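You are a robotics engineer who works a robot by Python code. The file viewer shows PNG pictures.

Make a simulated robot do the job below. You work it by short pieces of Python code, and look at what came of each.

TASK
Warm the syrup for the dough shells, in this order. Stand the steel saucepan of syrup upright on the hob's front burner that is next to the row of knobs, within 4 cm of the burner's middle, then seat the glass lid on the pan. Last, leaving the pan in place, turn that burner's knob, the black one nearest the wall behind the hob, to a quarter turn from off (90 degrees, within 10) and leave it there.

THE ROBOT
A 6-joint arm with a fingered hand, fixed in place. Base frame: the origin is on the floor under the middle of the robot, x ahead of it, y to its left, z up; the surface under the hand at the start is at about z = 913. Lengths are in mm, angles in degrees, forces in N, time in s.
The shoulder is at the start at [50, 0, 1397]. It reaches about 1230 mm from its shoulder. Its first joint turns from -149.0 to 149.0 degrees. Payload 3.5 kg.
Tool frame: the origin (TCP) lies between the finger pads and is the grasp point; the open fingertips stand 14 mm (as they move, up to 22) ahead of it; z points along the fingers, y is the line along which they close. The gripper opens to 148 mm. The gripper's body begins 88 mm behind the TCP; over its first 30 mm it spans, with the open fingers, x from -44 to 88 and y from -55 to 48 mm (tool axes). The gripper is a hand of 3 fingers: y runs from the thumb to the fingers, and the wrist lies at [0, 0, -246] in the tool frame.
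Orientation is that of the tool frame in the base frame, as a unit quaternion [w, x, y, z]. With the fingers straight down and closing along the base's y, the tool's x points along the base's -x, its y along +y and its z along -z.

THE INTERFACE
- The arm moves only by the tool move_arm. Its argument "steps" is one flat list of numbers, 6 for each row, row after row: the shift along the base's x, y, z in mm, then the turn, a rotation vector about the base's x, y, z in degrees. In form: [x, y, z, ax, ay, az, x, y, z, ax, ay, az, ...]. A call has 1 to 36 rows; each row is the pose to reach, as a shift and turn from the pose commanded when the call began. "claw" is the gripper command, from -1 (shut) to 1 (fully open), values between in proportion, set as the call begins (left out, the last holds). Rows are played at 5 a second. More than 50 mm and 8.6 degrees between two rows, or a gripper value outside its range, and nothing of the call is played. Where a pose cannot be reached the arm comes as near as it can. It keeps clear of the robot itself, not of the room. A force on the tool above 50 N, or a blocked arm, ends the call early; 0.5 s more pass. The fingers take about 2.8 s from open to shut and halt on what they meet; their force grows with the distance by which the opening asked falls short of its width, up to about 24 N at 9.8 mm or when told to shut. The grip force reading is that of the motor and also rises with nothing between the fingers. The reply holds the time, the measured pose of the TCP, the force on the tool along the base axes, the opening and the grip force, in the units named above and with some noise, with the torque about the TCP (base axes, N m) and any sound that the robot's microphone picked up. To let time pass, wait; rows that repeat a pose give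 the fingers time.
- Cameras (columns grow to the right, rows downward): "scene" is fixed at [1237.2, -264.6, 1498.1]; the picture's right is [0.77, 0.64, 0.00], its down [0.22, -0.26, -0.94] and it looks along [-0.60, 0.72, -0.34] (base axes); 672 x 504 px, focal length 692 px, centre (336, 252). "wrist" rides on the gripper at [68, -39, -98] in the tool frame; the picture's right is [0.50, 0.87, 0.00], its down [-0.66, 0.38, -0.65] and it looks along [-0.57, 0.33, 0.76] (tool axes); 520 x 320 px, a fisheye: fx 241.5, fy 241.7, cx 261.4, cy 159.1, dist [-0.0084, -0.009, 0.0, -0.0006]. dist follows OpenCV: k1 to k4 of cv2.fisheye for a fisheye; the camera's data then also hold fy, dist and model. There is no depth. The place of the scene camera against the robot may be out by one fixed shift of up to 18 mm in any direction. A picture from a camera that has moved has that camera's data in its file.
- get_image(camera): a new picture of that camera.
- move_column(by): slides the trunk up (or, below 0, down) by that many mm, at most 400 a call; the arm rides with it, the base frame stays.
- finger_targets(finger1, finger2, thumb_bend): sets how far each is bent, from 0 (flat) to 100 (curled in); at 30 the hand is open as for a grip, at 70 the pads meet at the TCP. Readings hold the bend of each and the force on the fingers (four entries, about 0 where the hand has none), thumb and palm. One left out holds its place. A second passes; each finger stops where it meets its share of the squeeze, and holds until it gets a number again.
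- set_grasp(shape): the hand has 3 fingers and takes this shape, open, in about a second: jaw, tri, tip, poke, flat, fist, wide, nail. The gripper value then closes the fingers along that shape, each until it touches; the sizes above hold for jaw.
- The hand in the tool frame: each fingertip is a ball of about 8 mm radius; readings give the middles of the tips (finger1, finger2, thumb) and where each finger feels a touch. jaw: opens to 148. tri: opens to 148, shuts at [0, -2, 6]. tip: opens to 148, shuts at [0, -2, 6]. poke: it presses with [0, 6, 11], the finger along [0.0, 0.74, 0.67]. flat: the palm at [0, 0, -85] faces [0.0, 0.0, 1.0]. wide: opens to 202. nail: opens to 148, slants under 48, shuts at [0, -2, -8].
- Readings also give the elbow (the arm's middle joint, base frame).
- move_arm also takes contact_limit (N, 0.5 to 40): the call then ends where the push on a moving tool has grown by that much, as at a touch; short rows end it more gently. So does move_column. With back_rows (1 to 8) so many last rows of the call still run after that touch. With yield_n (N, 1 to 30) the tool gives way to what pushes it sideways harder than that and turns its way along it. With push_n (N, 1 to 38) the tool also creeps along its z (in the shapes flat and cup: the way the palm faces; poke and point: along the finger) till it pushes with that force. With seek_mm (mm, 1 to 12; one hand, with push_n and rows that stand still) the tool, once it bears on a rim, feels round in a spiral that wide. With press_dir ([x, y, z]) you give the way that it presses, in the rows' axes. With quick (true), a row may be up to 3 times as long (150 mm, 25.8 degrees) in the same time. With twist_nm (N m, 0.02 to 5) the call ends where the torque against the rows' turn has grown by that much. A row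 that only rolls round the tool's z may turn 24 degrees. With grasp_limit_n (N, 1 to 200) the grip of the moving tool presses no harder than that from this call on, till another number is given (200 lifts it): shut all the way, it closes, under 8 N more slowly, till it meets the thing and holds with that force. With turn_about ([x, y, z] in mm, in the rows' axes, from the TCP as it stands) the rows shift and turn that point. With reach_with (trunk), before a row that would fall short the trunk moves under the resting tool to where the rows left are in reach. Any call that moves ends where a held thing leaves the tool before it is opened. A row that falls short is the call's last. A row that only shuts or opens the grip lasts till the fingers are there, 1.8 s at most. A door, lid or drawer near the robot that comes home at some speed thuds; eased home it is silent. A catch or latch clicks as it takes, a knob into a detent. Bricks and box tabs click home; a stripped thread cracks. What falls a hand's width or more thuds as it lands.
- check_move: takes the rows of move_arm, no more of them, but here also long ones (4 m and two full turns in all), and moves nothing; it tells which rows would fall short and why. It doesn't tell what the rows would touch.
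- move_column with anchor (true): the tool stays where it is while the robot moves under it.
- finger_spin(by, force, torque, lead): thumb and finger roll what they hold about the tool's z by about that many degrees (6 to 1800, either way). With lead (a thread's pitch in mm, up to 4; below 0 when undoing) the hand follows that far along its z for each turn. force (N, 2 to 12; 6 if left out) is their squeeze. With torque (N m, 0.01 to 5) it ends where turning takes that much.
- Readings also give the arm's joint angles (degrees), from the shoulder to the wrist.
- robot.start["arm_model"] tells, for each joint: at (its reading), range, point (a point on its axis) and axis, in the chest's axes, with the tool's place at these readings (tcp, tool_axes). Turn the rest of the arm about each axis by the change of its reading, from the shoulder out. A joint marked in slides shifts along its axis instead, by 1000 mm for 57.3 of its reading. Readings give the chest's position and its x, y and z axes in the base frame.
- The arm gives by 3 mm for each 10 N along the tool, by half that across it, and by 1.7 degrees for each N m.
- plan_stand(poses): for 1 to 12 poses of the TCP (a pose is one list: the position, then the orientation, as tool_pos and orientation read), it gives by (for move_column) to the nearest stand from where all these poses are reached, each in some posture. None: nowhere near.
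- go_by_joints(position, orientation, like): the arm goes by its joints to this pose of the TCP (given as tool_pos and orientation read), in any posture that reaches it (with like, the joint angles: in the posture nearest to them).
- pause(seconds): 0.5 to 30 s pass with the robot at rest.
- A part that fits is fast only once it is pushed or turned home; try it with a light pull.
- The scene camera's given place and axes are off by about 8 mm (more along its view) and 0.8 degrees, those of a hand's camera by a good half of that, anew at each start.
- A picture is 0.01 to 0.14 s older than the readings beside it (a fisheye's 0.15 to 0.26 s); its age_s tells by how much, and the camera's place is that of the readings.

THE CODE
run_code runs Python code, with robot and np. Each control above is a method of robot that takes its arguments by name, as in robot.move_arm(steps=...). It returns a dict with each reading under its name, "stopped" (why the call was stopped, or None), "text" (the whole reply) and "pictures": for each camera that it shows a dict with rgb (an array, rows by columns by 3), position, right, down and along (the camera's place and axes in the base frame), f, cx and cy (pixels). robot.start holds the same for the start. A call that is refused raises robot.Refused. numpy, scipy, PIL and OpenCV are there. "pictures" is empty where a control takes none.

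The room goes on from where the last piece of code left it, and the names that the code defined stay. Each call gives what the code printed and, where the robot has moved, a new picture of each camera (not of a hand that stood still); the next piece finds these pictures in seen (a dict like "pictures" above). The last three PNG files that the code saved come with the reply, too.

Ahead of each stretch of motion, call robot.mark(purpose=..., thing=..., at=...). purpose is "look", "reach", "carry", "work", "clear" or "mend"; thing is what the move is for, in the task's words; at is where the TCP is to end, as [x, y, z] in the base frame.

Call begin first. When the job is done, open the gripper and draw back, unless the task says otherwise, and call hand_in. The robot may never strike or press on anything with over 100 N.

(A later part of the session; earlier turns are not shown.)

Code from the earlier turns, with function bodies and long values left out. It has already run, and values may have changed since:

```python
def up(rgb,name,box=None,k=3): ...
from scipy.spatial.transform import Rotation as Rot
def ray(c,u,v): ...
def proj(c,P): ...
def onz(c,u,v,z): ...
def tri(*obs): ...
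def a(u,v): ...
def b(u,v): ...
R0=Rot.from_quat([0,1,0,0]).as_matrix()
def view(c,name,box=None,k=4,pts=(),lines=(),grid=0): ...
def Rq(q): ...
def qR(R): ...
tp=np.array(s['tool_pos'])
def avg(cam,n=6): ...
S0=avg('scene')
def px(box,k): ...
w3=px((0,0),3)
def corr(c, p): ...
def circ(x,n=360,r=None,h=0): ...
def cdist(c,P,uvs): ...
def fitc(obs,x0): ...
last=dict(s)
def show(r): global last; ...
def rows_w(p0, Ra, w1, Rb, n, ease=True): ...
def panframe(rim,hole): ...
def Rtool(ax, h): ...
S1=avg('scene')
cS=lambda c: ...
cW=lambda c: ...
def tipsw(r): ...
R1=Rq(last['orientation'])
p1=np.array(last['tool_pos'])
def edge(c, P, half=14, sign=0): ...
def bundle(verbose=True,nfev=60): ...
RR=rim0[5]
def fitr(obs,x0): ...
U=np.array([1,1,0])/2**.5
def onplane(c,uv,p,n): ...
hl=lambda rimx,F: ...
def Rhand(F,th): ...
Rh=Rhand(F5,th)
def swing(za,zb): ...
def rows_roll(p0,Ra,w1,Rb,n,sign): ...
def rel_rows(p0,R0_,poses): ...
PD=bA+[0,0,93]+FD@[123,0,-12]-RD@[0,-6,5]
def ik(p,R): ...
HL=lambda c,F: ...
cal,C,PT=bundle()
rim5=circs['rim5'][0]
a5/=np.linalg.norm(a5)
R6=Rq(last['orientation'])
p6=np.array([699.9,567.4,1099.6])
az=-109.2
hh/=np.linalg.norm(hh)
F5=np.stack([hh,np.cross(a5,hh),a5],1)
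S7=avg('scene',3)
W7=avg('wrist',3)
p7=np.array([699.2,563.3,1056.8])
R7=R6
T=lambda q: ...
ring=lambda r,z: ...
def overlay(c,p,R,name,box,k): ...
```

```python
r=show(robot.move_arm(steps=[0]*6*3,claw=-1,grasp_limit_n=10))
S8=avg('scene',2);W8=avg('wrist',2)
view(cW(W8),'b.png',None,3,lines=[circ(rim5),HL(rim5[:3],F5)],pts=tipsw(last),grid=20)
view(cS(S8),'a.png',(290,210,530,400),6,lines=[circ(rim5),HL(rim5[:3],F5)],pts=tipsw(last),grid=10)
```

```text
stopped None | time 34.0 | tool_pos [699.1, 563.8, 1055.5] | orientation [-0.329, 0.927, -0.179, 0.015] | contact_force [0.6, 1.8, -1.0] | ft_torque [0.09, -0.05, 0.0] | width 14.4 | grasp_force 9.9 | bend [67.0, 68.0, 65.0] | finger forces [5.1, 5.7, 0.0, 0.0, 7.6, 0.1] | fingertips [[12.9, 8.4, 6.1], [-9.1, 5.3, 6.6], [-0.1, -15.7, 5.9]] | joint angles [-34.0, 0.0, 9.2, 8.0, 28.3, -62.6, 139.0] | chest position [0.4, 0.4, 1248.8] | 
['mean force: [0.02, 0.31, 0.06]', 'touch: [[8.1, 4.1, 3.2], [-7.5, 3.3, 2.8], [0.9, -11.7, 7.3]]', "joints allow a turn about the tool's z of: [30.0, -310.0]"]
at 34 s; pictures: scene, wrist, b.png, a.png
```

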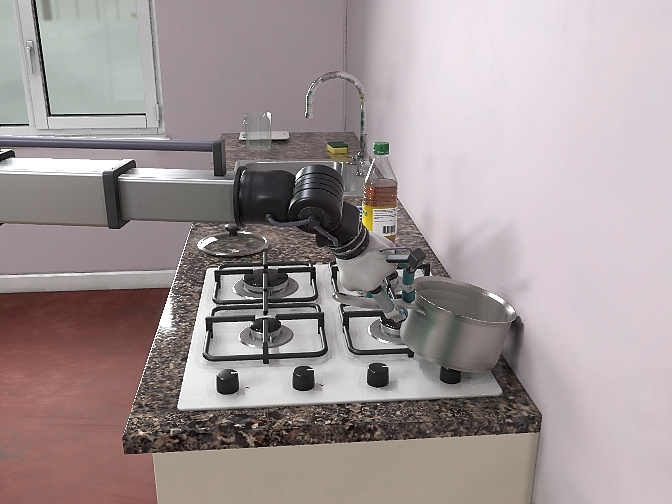

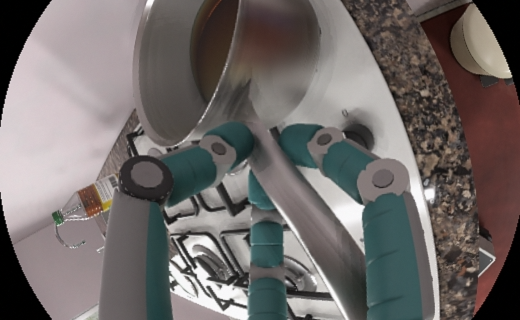

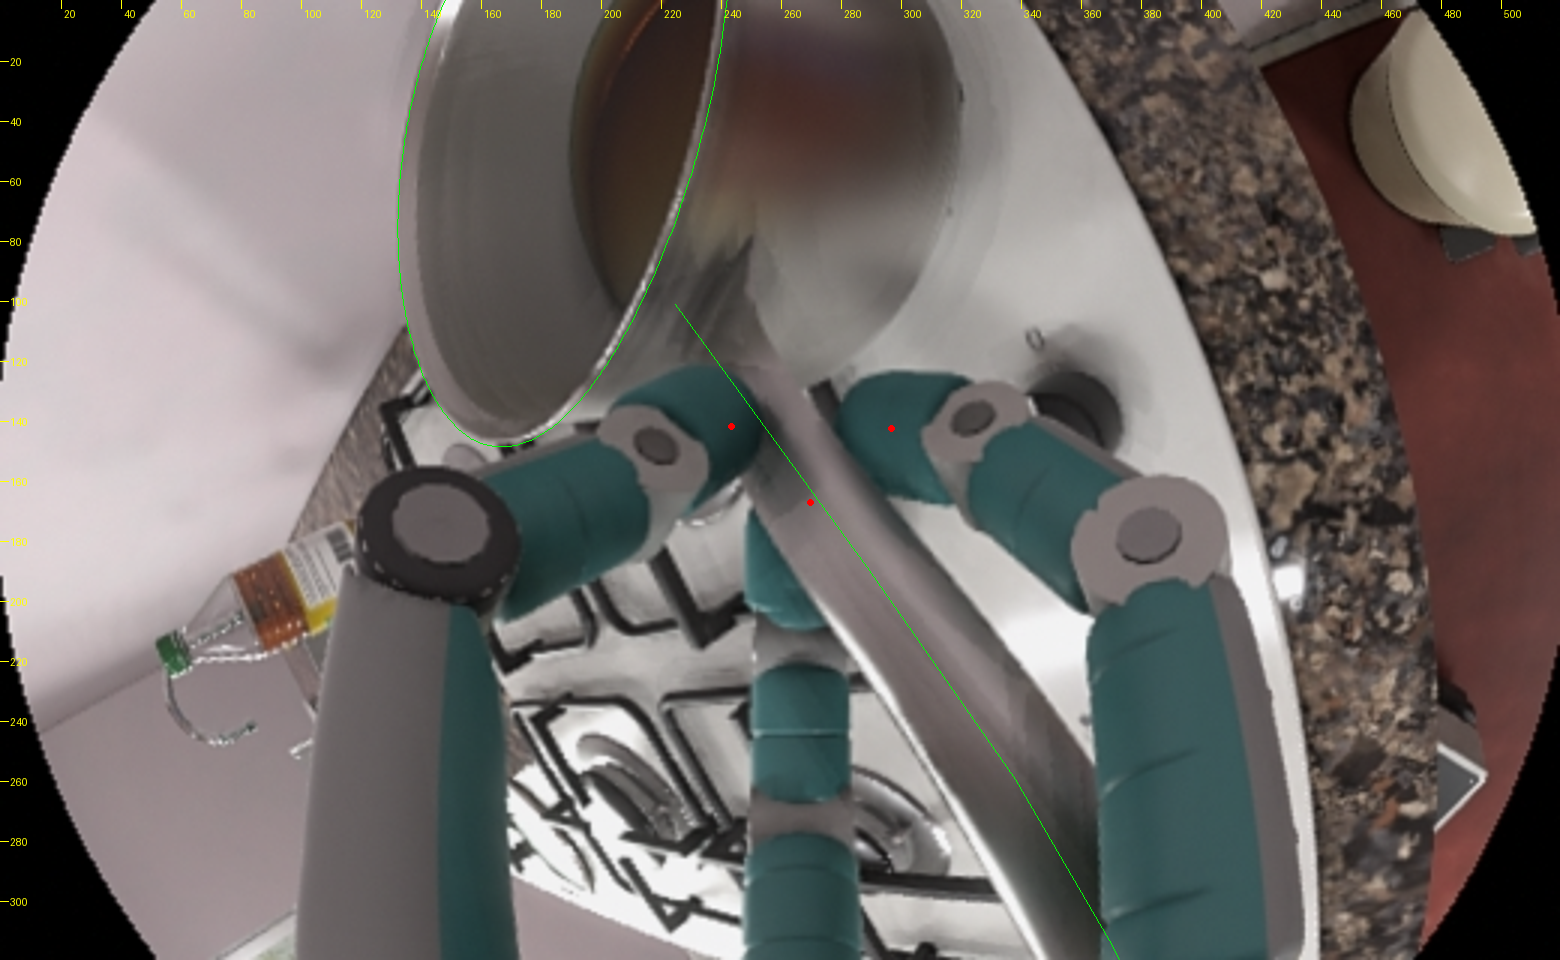

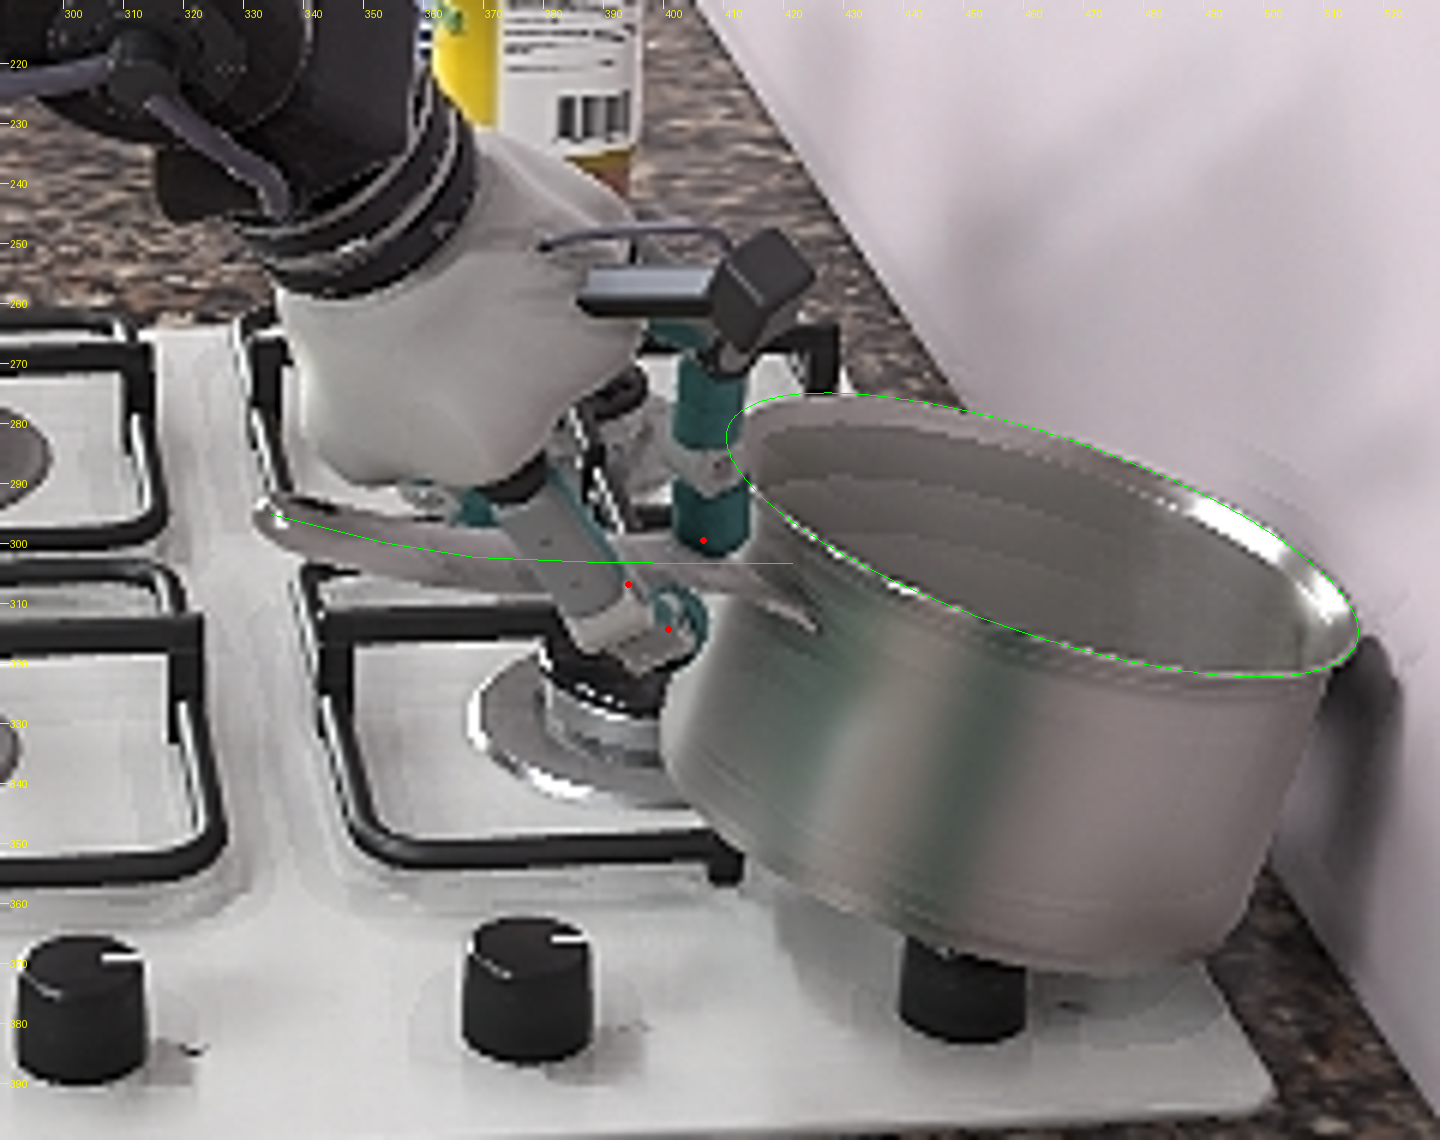

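```python
r=show(robot.move_arm(steps=[0]*6*4,claw=-1,grasp_limit_n=200))
print(r['text'])
```

```text
stopped None | time 35.1 | tool_pos [700.3, 563.6, 1057.5] | orientation [-0.332, 0.925, -0.182, 0.015] | contact_force [2.1, 2.6, 0.0] | ft_torque [0.32, -0.02, -0.07] | width 15.9 | grasp_force 24.3 | bend [70.0, 70.0, 65.0] | finger forces [18.1, 18.1, 0.1, 0.1, 26.7, 0.0] | fingertips [[8.0, 9.5, 4.0], [-8.7, 7.3, 3.7], [0.2, -13.9, 4.2]] | joint angles [-34.0, 0.0, 9.2, 8.0, 28.6, -62.4, 138.9] | chest position [0.6, 0.5, 1248.8] | 
['mean force: [0.94, 2.68, 0.28]', 'touch: [[7.3, 5.8, 0.0], [-5.3, 3.4, 2.3], [-0.1, -10.3, 6.5]]', "joints allow a turn about the tool's z of: [30.0, -310.0]"]
time: 35.1
tool_pos: [700.3, 563.6, 1057.5]
orientation: [-0.332, 0.925, -0.182, 0.015]
contact_force: [2.1, 2.6, 0.0]
mean force: [0.94, 2.68, 0.28]
ft_torque: [0.32, -0.02, -0.07]
width: 15.9
grasp_force: 24.3
shape: wide
bend: [70.0, 70.0, 65.0]
finger forces: [18.1, 18.1, 0.1, 0.1, 26.7, 0.0]
fingertips: [[8.0, 9.5, 4.0], [-8.7, 7.3, 3.7], [0.2, -13.9, 4.2]]
touch: [[7.3, 5.8, 0.0], [-5.3, 3.4, 2.3], [-0.1, -10.3, 6.5]]
joint angles: [-34.0, 0.0, 9.2, 8.0, 28.6, -62.4, 138.9]
elbow: [580.8, 357.4, 1249.9]
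joints allow a turn about the tool's z of: [30.0, -310.0]
trunk travel left (down, up): [-764.0, 206.0]
chest position: [0.6, 0.5, 1248.8]
chest axes: [[1.0, 0.0, -0.0003], [0.0, 1.0, -0.0005], [0.0003, 0.0005, 1.0]]
at 35 s; pictures: scene, wrist
```

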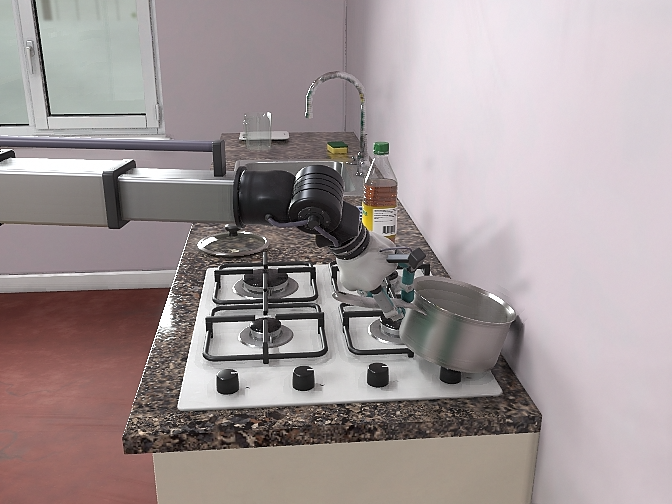

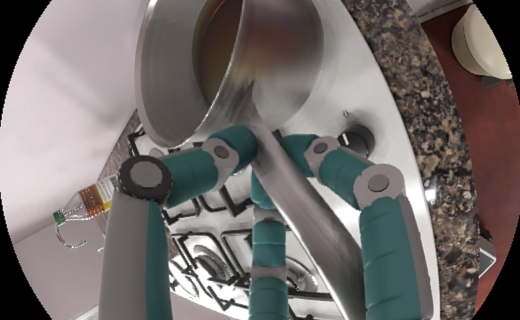

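```python
pcmd=np.array([699.3,563.8,1055.7]); Rcmd=Rh.copy()
def wristz(p,R): return (p-246*R[:,2])[2]
def pose_for(R,ref_tool,xy,wz):
    p=np.array([xy[0],xy[1],0.])-R@ref_tool; p[2]=wz+246*R[2,2]; return p
cin=Rcmd.T@(rim5[:3]-pcmd); print('rim centre in tool',cin)
lev=swing(F5[:,2],np.array([0,0,1.])); print(np.degrees(lev))
wz=wristz(pcmd,Rcmd); poses=[]
for t in(.1,.35,.65,.9,1,1,1):
    R=Rot.from_rotvec(lev*t*4/14.6).as_matrix()@Rcmd; xy=(rim5[:3]-U*7*t)[:2]; p=pose_for(R,cin,xy,wz); poses.append((p,R)); 
print(p+R@cin)
robot.mark(purpose='carry',thing='steel saucepan of syrup',at=PD.tolist())
r=show(robot.move_arm(steps=rel_rows(pcmd,Rcmd,poses))); pcmd,Rcmd=poses[-1]
S9=avg('scene',2);W9=avg('wrist',2)
Fin=Rh.T@F5
def rimx(p,R,cin,Fin):
    a=R@Fin[:,2]; return np.r_[p+R@cin,a[0]/a[2],a[1]/a[2],RR]
pr=rimx(pcmd,Rcmd,cin,Fin)
view(cW(W9),'b.png',None,3,lines=[circ(pr),HL(pr[:3],Rcmd@Fin)],pts=tipsw(last),grid=20)
view(cS(S9),'a.png',(290,210,530,400),6,lines=[circ(pr),HL(pr[:3],Rcmd@Fin)],pts=tipsw(last),grid=10)
```

```text
rim centre in tool [  1.3 -92.9  93.9]
[11.  -9.7  0. ]
[ 739.5  681.8 1057.4]
stopped None | time 36.6 | tool_pos [694.9, 558.0, 1064.0] | orientation [-0.352, 0.919, -0.176, 0.03] | contact_force [-0.2, -0.3, -5.4] | ft_torque [-0.24, 0.17, -0.02] | width 15.5 | grasp_force 24.1 | bend [70.0, 70.0, 65.0] | finger forces [20.1, 17.8, 0.1, 0.0, 23.5, 4.2] | fingertips [[6.9, 7.3, 4.5], [-7.9, 6.4, 3.6], [0.2, -13.9, 4.2]] | joint angles [-33.7, 0.0, 8.6, 7.5, 29.8, -59.8, 137.3] | chest position [0.6, 0.4, 1249.1] | 
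['mean force: [0.46, 0.48, -5.27]', 'touch: [[5.5, 5.3, 1.3], [-5.0, 2.5, 1.8], [-0.4, -9.7, 5.8]]', "joints allow a turn about the tool's z of: [30.0, -310.0]"]
at 37 s; pictures: scene, wrist, b.png, a.png
```

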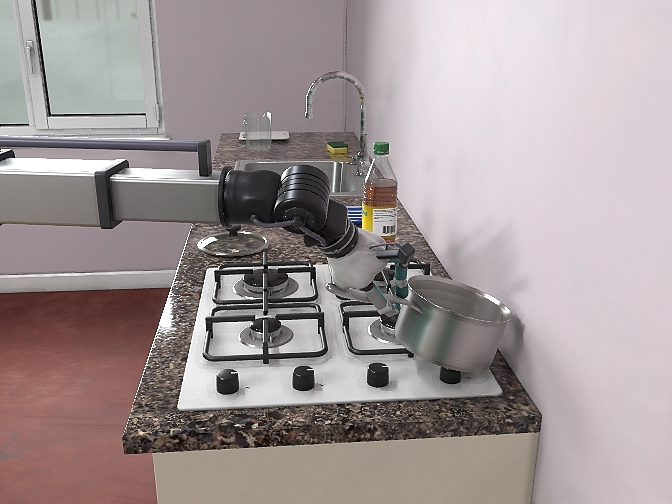

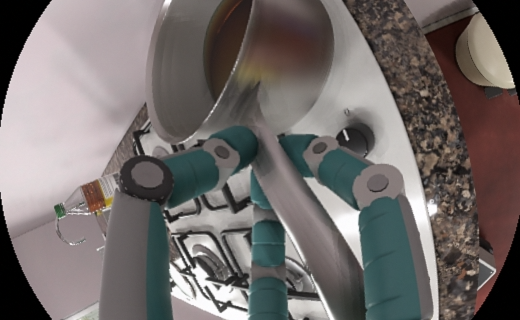

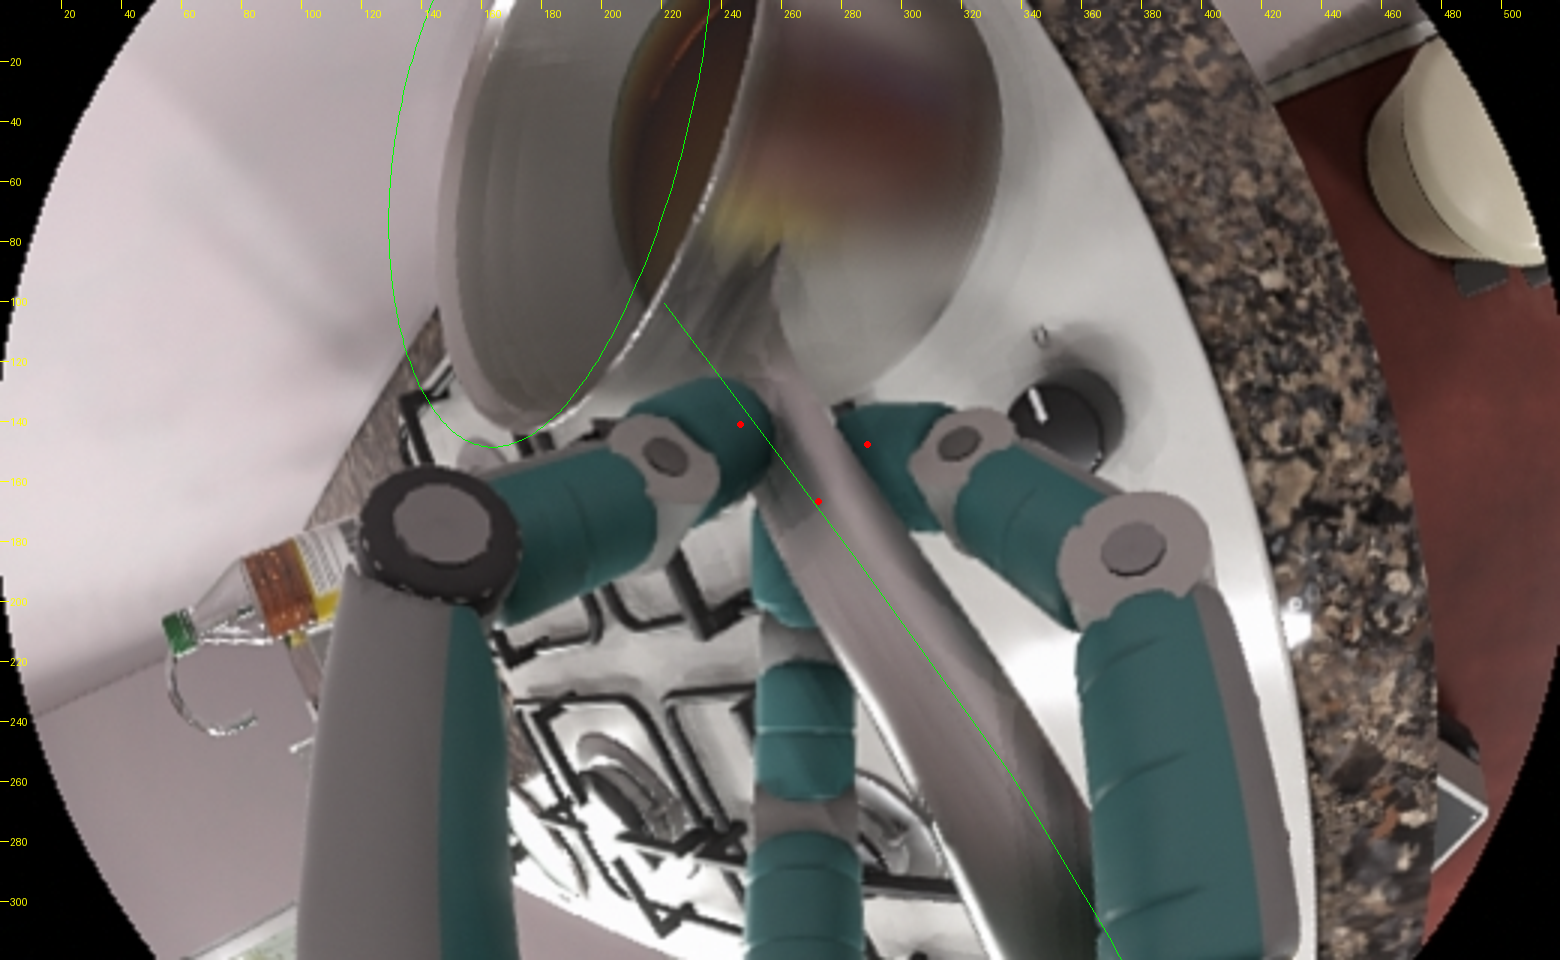

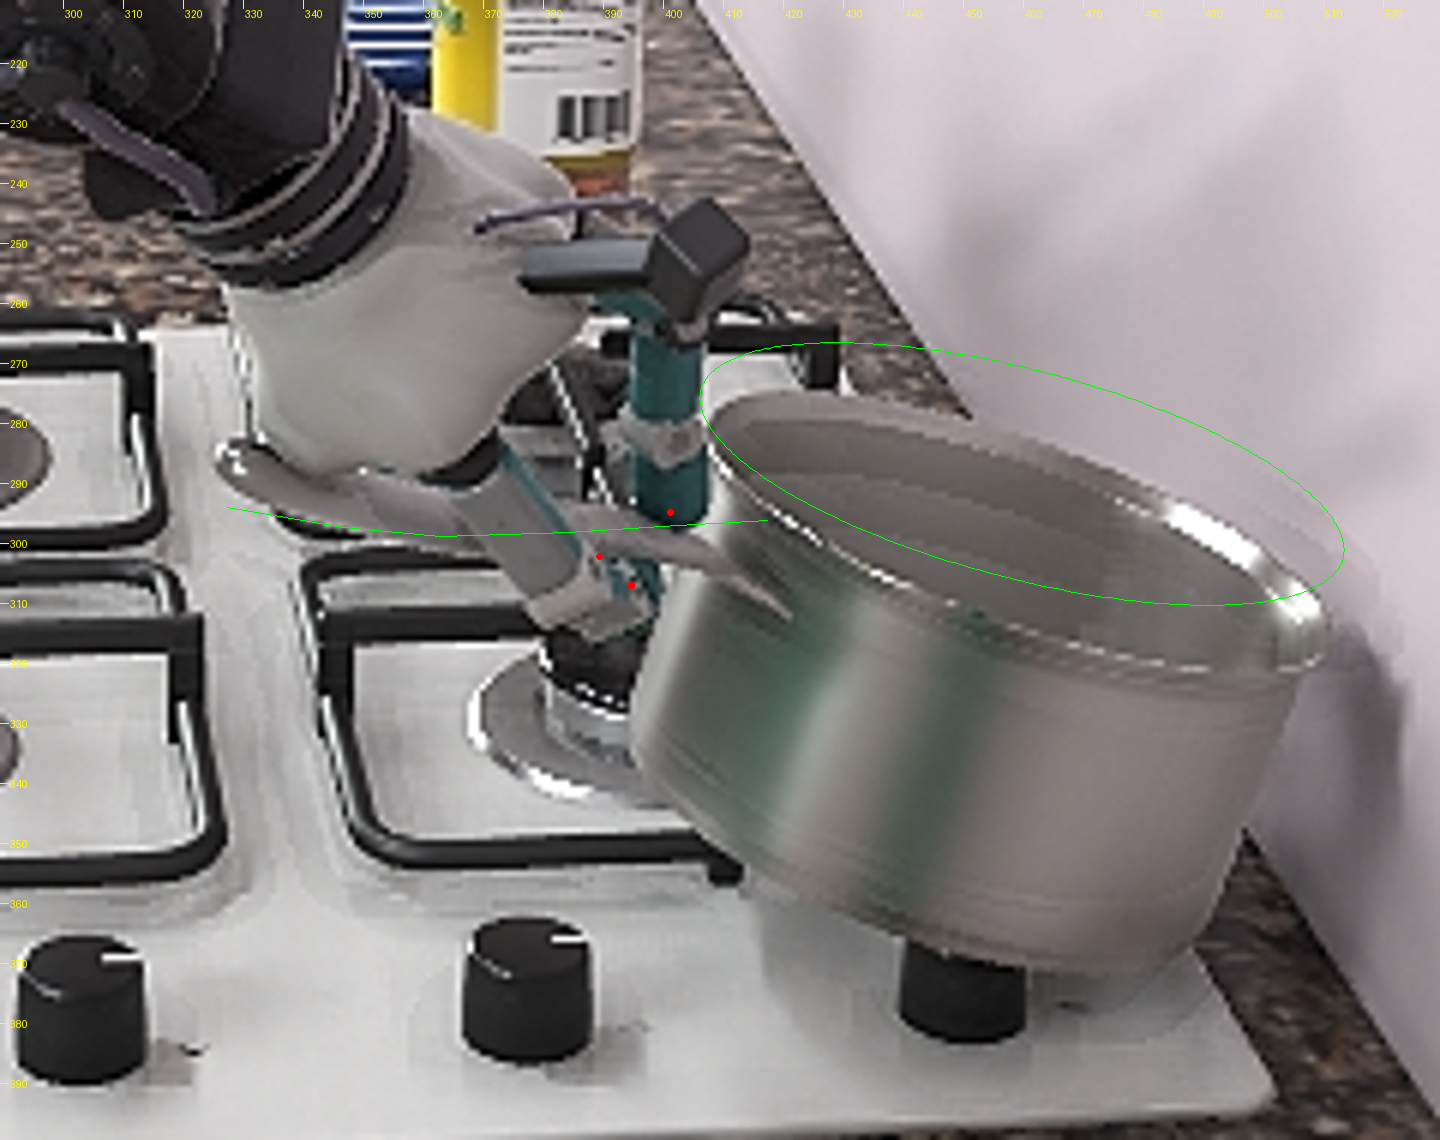

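```python
s6b=px((290,210),6)
rS9=[s6b(*p) for p in [(707,432),(722,405),(770,391),(850,395),(950,413),(1050,443),(1150,487),(1240,540),(1305,595),(1328,635),(1305,667),(1240,673),(1150,660),(1050,635),(950,602),(820,545),(750,495)]]
rW9=[w3(*p) for p in [(492,10),(455,110),(438,220),(442,320),(470,395),(530,430),(590,398),(650,315),(700,215),(735,115),(757,20)]]
rim9,f=fitr([(cS(S9),rS9,1),(cW(W9),rW9,.6)],rim5[:5]); print(np.round(rim9,3).tolist(),f,np.degrees(np.arctan(np.hypot(*rim9[3:5]))))
a9=np.r_[rim9[3:5],1]; a9/=np.linalg.norm(a9)
def setin(rimf,p,R):
    a=np.r_[rimf[3:5],1]; a/=np.linalg.norm(a); h=p-rimf[:3]; h-=a*(h@a); h/=np.linalg.norm(h)
    return R.T@(rimf[:3]-p),R.T@np.stack([h,np.cross(a,h),a],1)
cin,Fin=setin(rim9,pcmd,Rcmd); print(cin,Fin*100)
lev=swing(a9,np.array([0,0,1.])); print(np.degrees(lev))
poses=[]; n=10
for i in range(1,n+1):
    t=i/n; t=t*t*(3-2*t)
    R=Rot.from_rotvec(lev*t).as_matrix()@Rcmd; xy=(rim9[:3]-U*35*t*t)[:2]; p=pose_for(R,cin,xy,wz); poses.append((p,R)); x=rimx(p,R,cin,Fin)
    print(x[:3],(circ(x)@U).max().round(),circ(x,r=78,h=-93)[:,2].min().round(),(circ(x,r=84,h=-88)@U).max().round(),ik(p,R))
print(robot.check_move(steps=rel_rows(pcmd,Rcmd,poses))['text'])
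```

```text
[740.869, 679.125, 1041.302, 0.182, 0.226, 88.833] [ 0.5  0.4 -0.   0.  -0.3 -0.5 -0.1  0.5  0.8  0.4 -0.4 -0.   0.5  0.6  0.3 -0.4 -0.1 -0.2 -0.4 -0.1 -0.1  0.4  0.2 -0.3 -0.  -0.1 -0.   0.1] 16.19340089665476
[  4.6 -80.8 104.3] [[ -3.3  99.9   2.5]
 [ 54.3   3.9 -83.9]
 [-83.9  -1.4 -54.3]]
[ 12.6 -10.2   0. ]
[ 740.8  679.1 1043.5] 1090.0 933.0 1061.0 [-33.7 719.1  30.6 -59.2 136.4]
[ 740.6  678.9 1049.5] 1090.0 940.0 1063.0 [-33.6 714.6  31.4 -58.2 135.6]
[ 739.7  678.  1058.5] 1089.0 951.0 1065.0 [-33.4 707.5  32.6 -56.9 134.4]
[ 737.8  676.1 1069.6] 1087.0 964.0 1066.0 [-33.2 698.1  34.2 -55.2 132.8]
[ 734.7  672.9 1082.1] 1083.0 979.0 1066.0 [-32.9 686.9  36.  -53.5 130.9]
[ 730.5  668.7 1094.8] 1078.0 995.0 1064.0 [-32.6 674.7  38.  -51.9 128.9]
[ 725.7  663.9 1106.8] 1071.0 1009.0 1061.0 [-32.3 662.7  39.9 -50.4 126.9]
[ 721.   659.3 1116.8] 1065.0 1022.0 1057.0 [-32.1 652.2  41.6 -49.3 125.2]
[ 717.5  655.7 1123.6] 1060.0 1030.0 1054.0 [-31.9 644.7  42.8 -48.6 124. ]
[ 716.1  654.4 1126.2] 1058.0 1033.0 1053.0 [-31.8 641.9  43.3 -48.3 123.5]
every row is in reach
fingertips at the last pose, as now bent (base frame): [[675.0, 528.0, 1107.0], [661.0, 534.0, 1108.0], [672.0, 542.0, 1125.0]]
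at 37 s; pictures: scene, wrist
```

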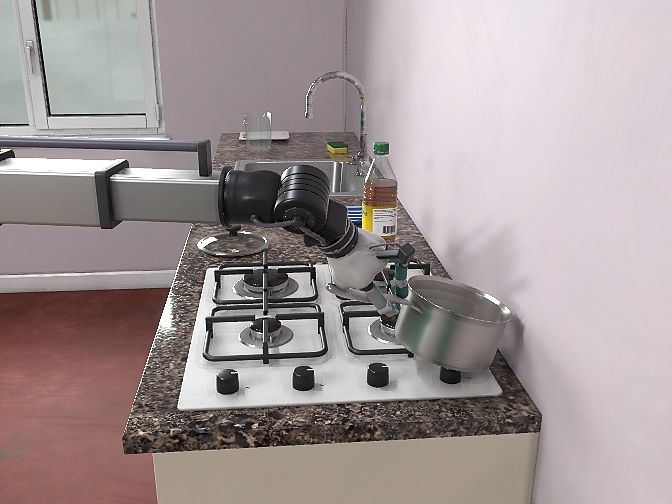

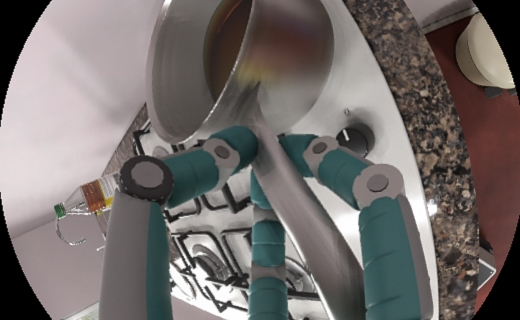

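```python
poses=[]; n=6
for i in range(1,n+1):
    t=i/n; t=t*t*(3-2*t)
    R=Rot.from_rotvec(lev*t*.38).as_matrix()@Rcmd; xy=(rim9[:3]-U*6*t)[:2]; poses.append((pose_for(R,cin,xy,wz),R))
poses+=[poses[-1]]*2
r=show(robot.move_arm(steps=rel_rows(pcmd,Rcmd,poses))); pcmd,Rcmd=poses[-1]
S10=avg('scene',2);W10=avg('wrist',2)
pr=rimx(pcmd,Rcmd,cin,Fin)
view(cW(W10),'b.png',None,3,lines=[circ(pr),HL(pr[:3],Rcmd@Fin)],pts=tipsw(last),grid=20)
view(cS(S10),'a.png',(290,210,530,400),6,lines=[circ(pr),HL(pr[:3],Rcmd@Fin)],pts=tipsw(last),grid=10)
```

```text
stopped None | time 38.9 | tool_pos [690.1, 551.9, 1079.9] | orientation [-0.4, 0.9, -0.165, 0.055] | contact_force [-0.1, -0.1, -7.5] | ft_torque [-0.79, 0.35, -0.03] | width 15.1 | grasp_force 23.6 | bend [69.0, 70.0, 66.0] | finger forces [22.1, 18.2, 0.0, 0.1, 20.6, 9.0] | fingertips [[7.7, 8.7, 5.2], [-5.9, 7.8, 3.7], [-0.1, -11.8, 2.8]] | joint angles [-33.0, 0.0, 7.9, 6.7, 34.6, -54.8, 132.4] | chest position [0.5, 0.2, 1245.2] | 
['mean force: [0.26, 0.09, -7.81]', 'touch: [[6.8, 5.5, 2.1], [-3.8, 3.9, 1.6], [1.3, -6.6, 4.6]]', "joints allow a turn about the tool's z of: [40.0, -300.0]"]
at 39 s; pictures: scene, wrist, b.png, a.png
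```

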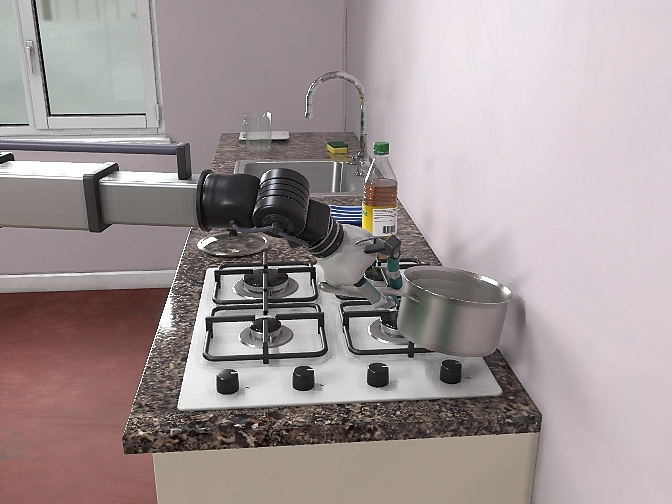

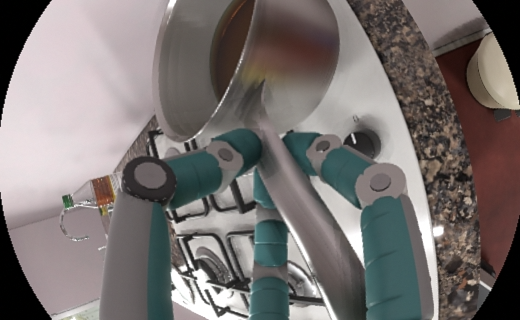

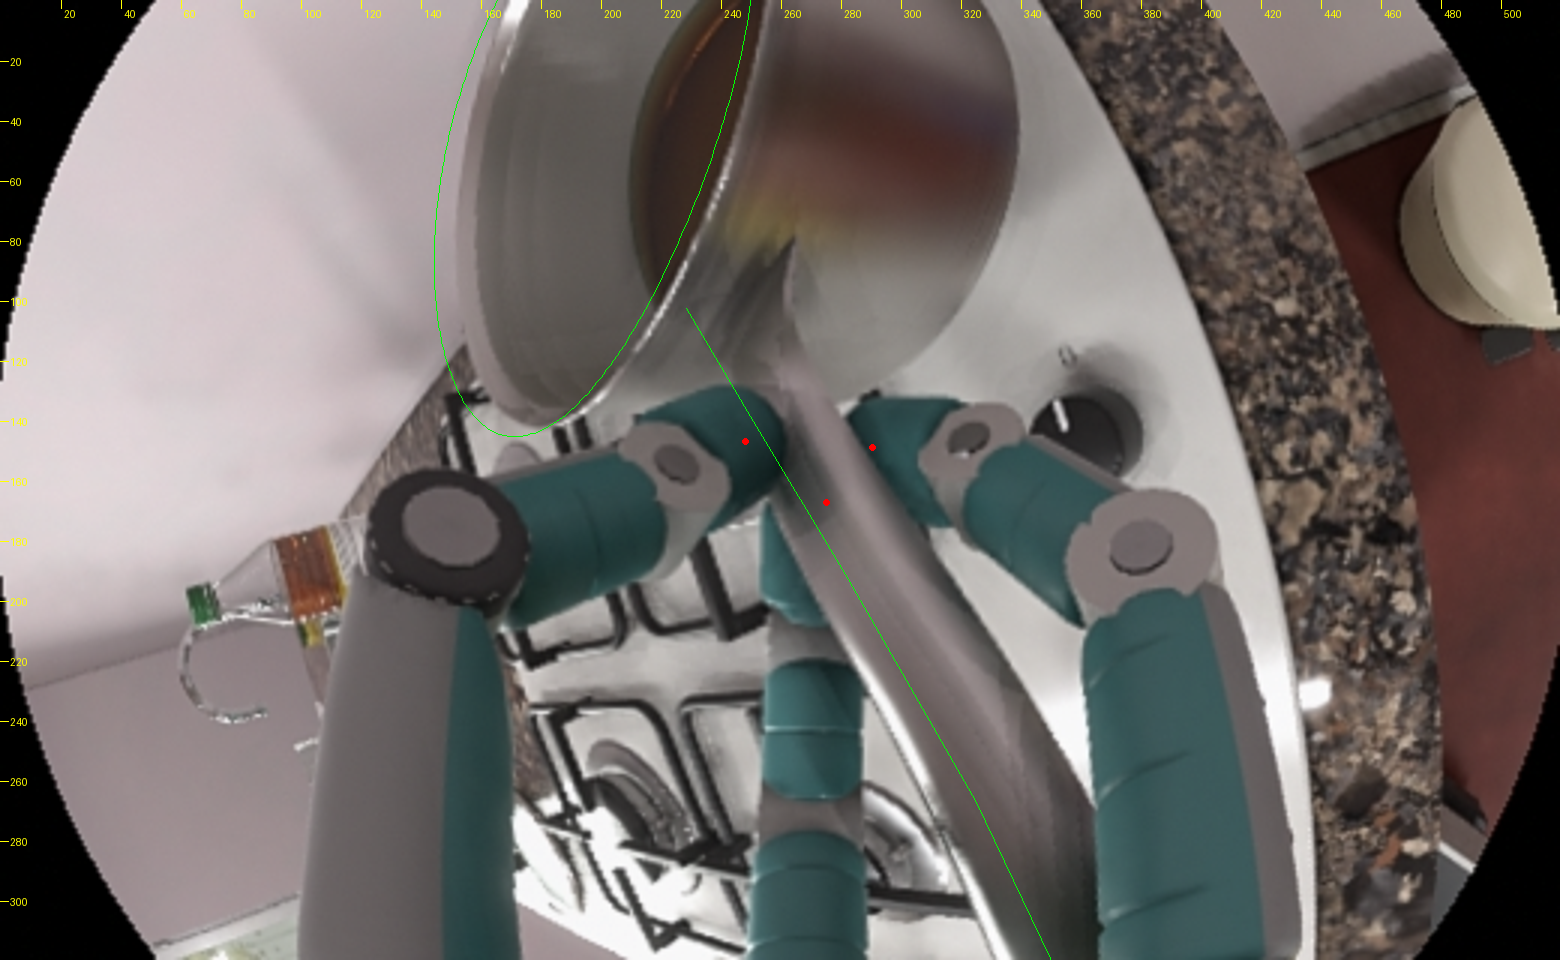

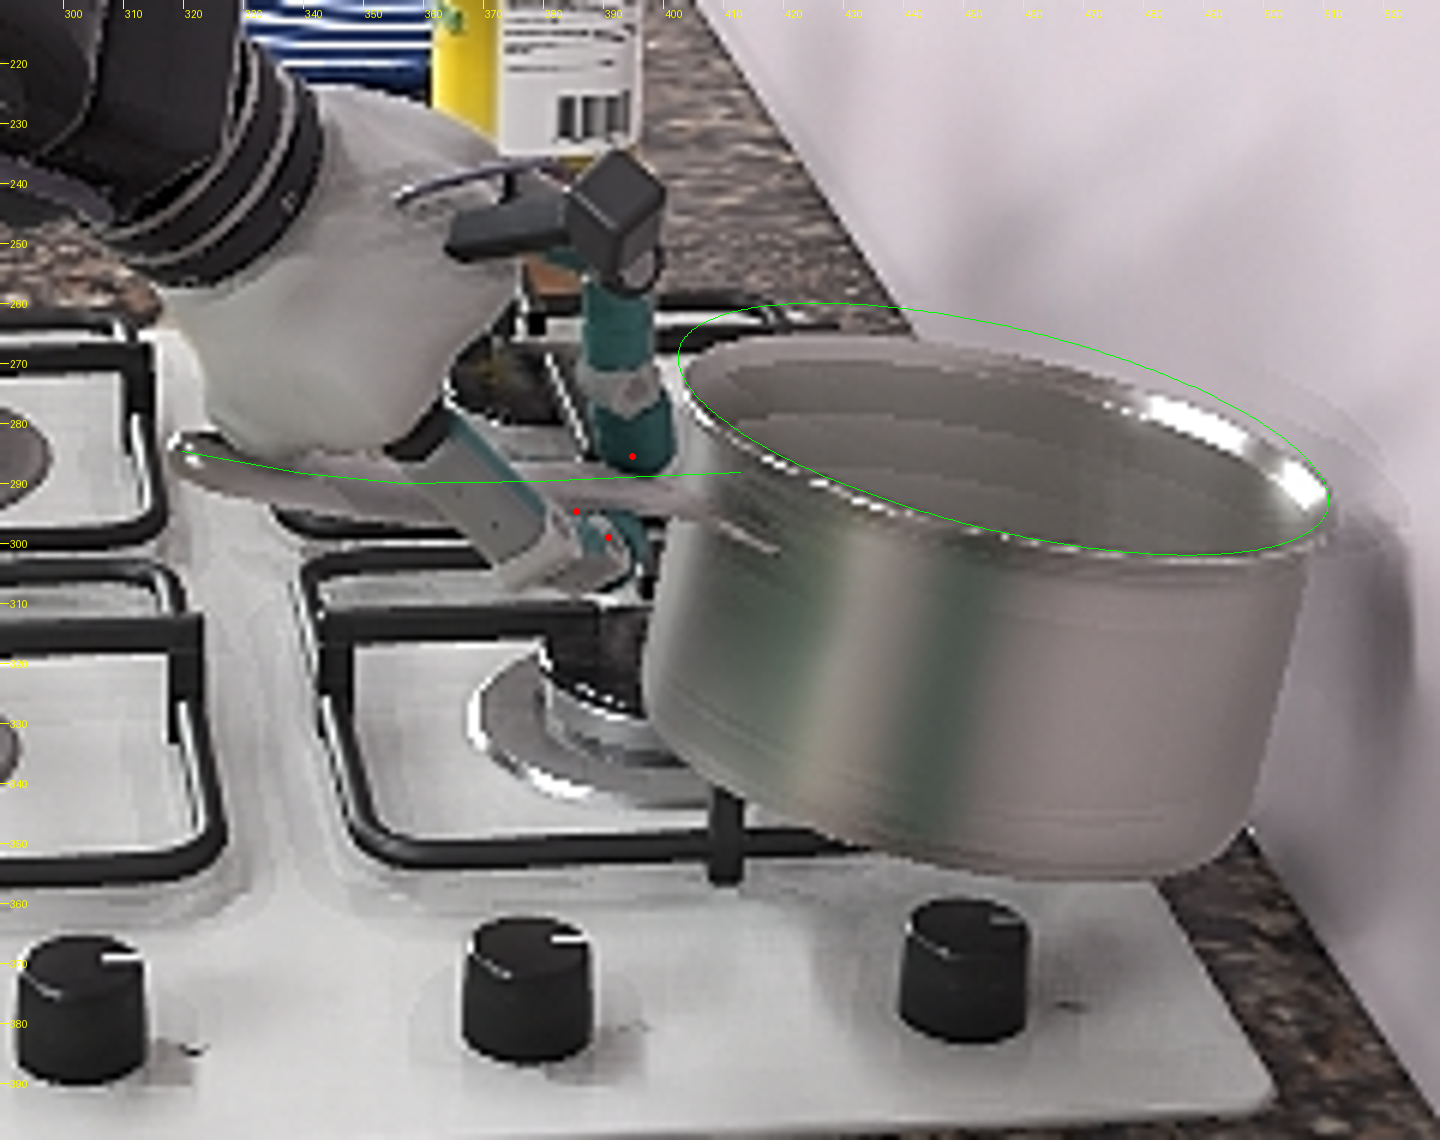

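```python
rS10=[s6b(*p) for p in [(683,375),(705,350),(770,336),(860,335),(950,343),(1050,362),(1150,392),(1240,430),(1305,472),(1330,515),(1305,550),(1230,561),(1130,557),(1030,542),(900,510),(820,482),(740,442)]]
rW10=[w3(*p) for p in [(505,10),(470,110),(456,220),(462,320),(490,392),(545,428),(605,398),(665,315),(715,215),(747,115),(765,20)]]
rim10,f=fitr([(cS(S10),rS10,1),(cW(W10),rW10,.6)],pr[:5]); print(np.round(rim10,3).tolist(),f,np.degrees(np.arctan(np.hypot(*rim10[3:5]))))
print('cmd',pcmd,qR(Rcmd),np.degrees(Rot.from_matrix(Rq(last['orientation'])@Rcmd.T).as_rotvec()))
cin,Fin=setin(rim10,pcmd,Rcmd); print(cin,Fin*100)
bA=(PT['gAfo']+PT['gAro']+PT['gAfi']+PT['gAri'])/4; print(bA)
a10=Rcmd@Fin[:,2]; lev=swing(a10,np.array([0,0,1.])); print(np.degrees(lev))
Rl=Rot.from_rotvec(lev).as_matrix()@Rcmd; hl_=Rl@Fin[:,0]; az0=np.degrees(np.arctan2(hl_[1],hl_[0])); print(az0)
ss=lambda t:(lambda t:t*t*(3-2*t))(min(max(t,0),1))
poses=[]; n=28
for i in range(1,n+1):
    t=i/n; tl=ss(i/8); tm=ss(t)
    R=Rot.from_rotvec([0,0,np.radians(-55-az0)*tm]).as_matrix()@Rot.from_rotvec(lev*tl).as_matrix()@Rcmd
    xy=(rim10[:3]+(bA-rim10[:3])*tm)[:2]; p=pose_for(R,cin,xy,wz); poses.append((p,R)); x=rimx(p,R,cin,Fin)
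    if i<8 or i%4==0: print(x[:3],(circ(x)@U).max().round(),circ(x,r=78,h=-93)[:,2].min().round(),ik(p,R))
print(robot.check_move(steps=rel_rows(pcmd,Rcmd,poses))['text'])
```

```text
[740.79, 669.55, 1069.384, 0.073, 0.163, 88.833] [ 0.7  0.2  0.2  0.1 -0.2 -0.3 -0.1  0.1  0.4  0.9 -0.6 -0.2  0.1  0.3  0.4  0.4  0.6  0.  -0.5 -0.2 -0.2  0.4  0.2 -0.4 -0.3 -0.7 -0.2  0.7] 10.127500369583762
cmd [ 688.3  552.5 1082.8] [-0.4000123849609774, 0.900282551979196, -0.1629356127343845, 0.05416091378962995] [ 0.   0.  -0.3]
[ 10.4 -76.6 103.3] [[ -8.2  99.6  -1.9]
 [ 53.4   2.8 -84.5]
 [-84.1  -8.  -53.4]]
[421.4 547.5 960.6]
[ 9.3 -4.1  0. ]
-114.13322879352135
[ 739.6  669.1 1071.7] 1084.0 967.0 [-33.  693.4  35.1 -54.8 131.8]
[ 736.1  667.8 1078. ] 1081.0 974.0 [-32.7 689.   36.7 -54.6 130.2]
[ 730.6  665.6 1086.9] 1076.0 985.0 [-32.2 682.9  39.1 -54.5 127.7]
[ 723.1  662.8 1097.4] 1069.0 998.0 [-31.5 675.9  42.  -54.7 124.6]
[ 713.9  659.3 1107.9] 1060.0 1011.0 [-30.8 669.1  45.1 -55.3 121.2]
[ 703.1  655.1 1117.3] 1049.0 1022.0 [-30.1 662.9  48.  -56.5 117.9]
[ 690.9  650.5 1124. ] 1037.0 1030.0 [-29.3 657.9  50.5 -58.2 114.8]
[ 677.5  645.4 1126.5] 1024.0 1034.0 [-28.6 654.3  52.1 -60.5 112.2]
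[ 615.1  621.5 1126.5] 963.0 1034.0 [-26.2 646.2  55.8 -71.8 103.3]
[ 547.1  595.6 1126.5] 897.0 1034.0 [-24.9 644.2  57.5 -83.5  95.4]
[ 484.7  571.7 1126.5] 836.0 1034.0 [-24.9 645.   57.6 -93.2  89.2]
[ 439.   554.3 1126.5] 791.0 1034.0 [-25.6 645.6  57.2 -99.7  85.1]
[ 421.4  547.5 1126.5] 774.0 1034.0 [ -26.1  645.6   56.9 -102.1   83.5]
every row is in reach
fingertips at the last pose, as now bent (base frame): [[503.0, 445.0, 1108.0], [491.0, 436.0, 1109.0], [490.0, 449.0, 1126.0]]
at 39 s; pictures: scene, wrist
```

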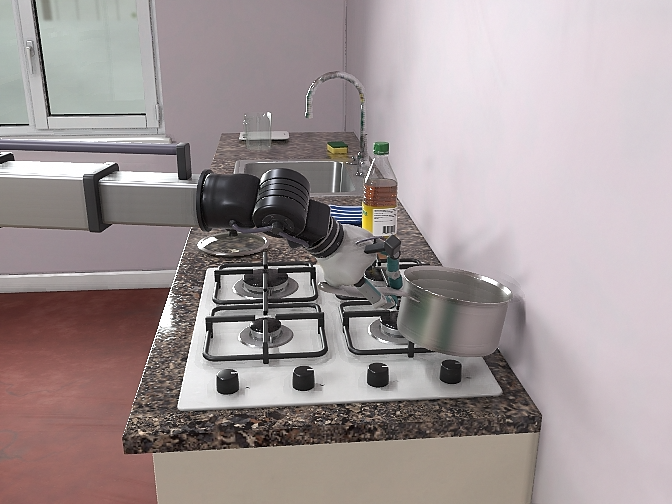

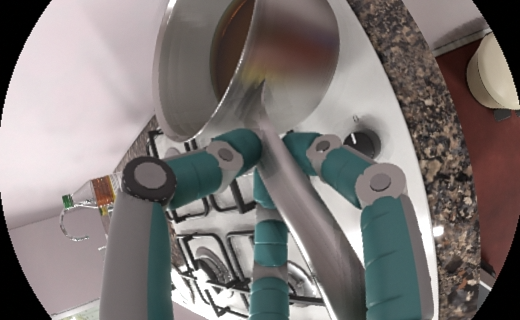

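```python
robot.mark(purpose='carry',thing='steel saucepan of syrup',at=[float(p[0]),float(p[1]),float(p[2]-72)])
poses+=[poses[-1]]*2
r=show(robot.move_arm(steps=rel_rows(pcmd,Rcmd,poses))); pcmd,Rcmd=poses[-1]
S11=avg('scene',2);W11=avg('wrist',2)
pr=rimx(pcmd,Rcmd,cin,Fin)
view(cW(W11),'b.png',None,3,lines=[circ(pr),HL(pr[:3],Rcmd@Fin)],pts=tipsw(last),grid=20)
view(cS(S11),'a.png',(160,170,380,380),6,lines=[circ(pr),HL(pr[:3],Rcmd@Fin)],pts=tipsw(last),grid=10)
```

```text
stopped None | time 45.6 | tool_pos [496.5, 441.6, 1112.9] | orientation [-0.45, 0.826, 0.292, -0.171] | contact_force [0.0, 0.1, -9.1] | ft_torque [-0.74, -0.51, -0.02] | width 14.2 | grasp_force 23.9 | bend [68.0, 70.0, 66.0] | finger forces [21.2, 19.2, 0.0, 0.1, 20.9, 9.5] | fingertips [[8.9, 8.8, 4.8], [-6.6, 7.8, 4.1], [-0.1, -11.9, 4.7]] | joint angles [-25.9, 0.0, 6.4, 5.3, 56.7, -102.1, 83.5] | chest position [0.2, 0.1, 1245.4] | 
['mean force: [0.0, -0.08, -7.87]', 'touch: [[8.3, 4.5, 2.2], [-4.3, 4.5, 1.5], [1.4, -7.7, 4.8]]', "joints allow a turn about the tool's z of: [80.0, -250.0]"]
at 46 s; pictures: scene, wrist, b.png, a.png
```

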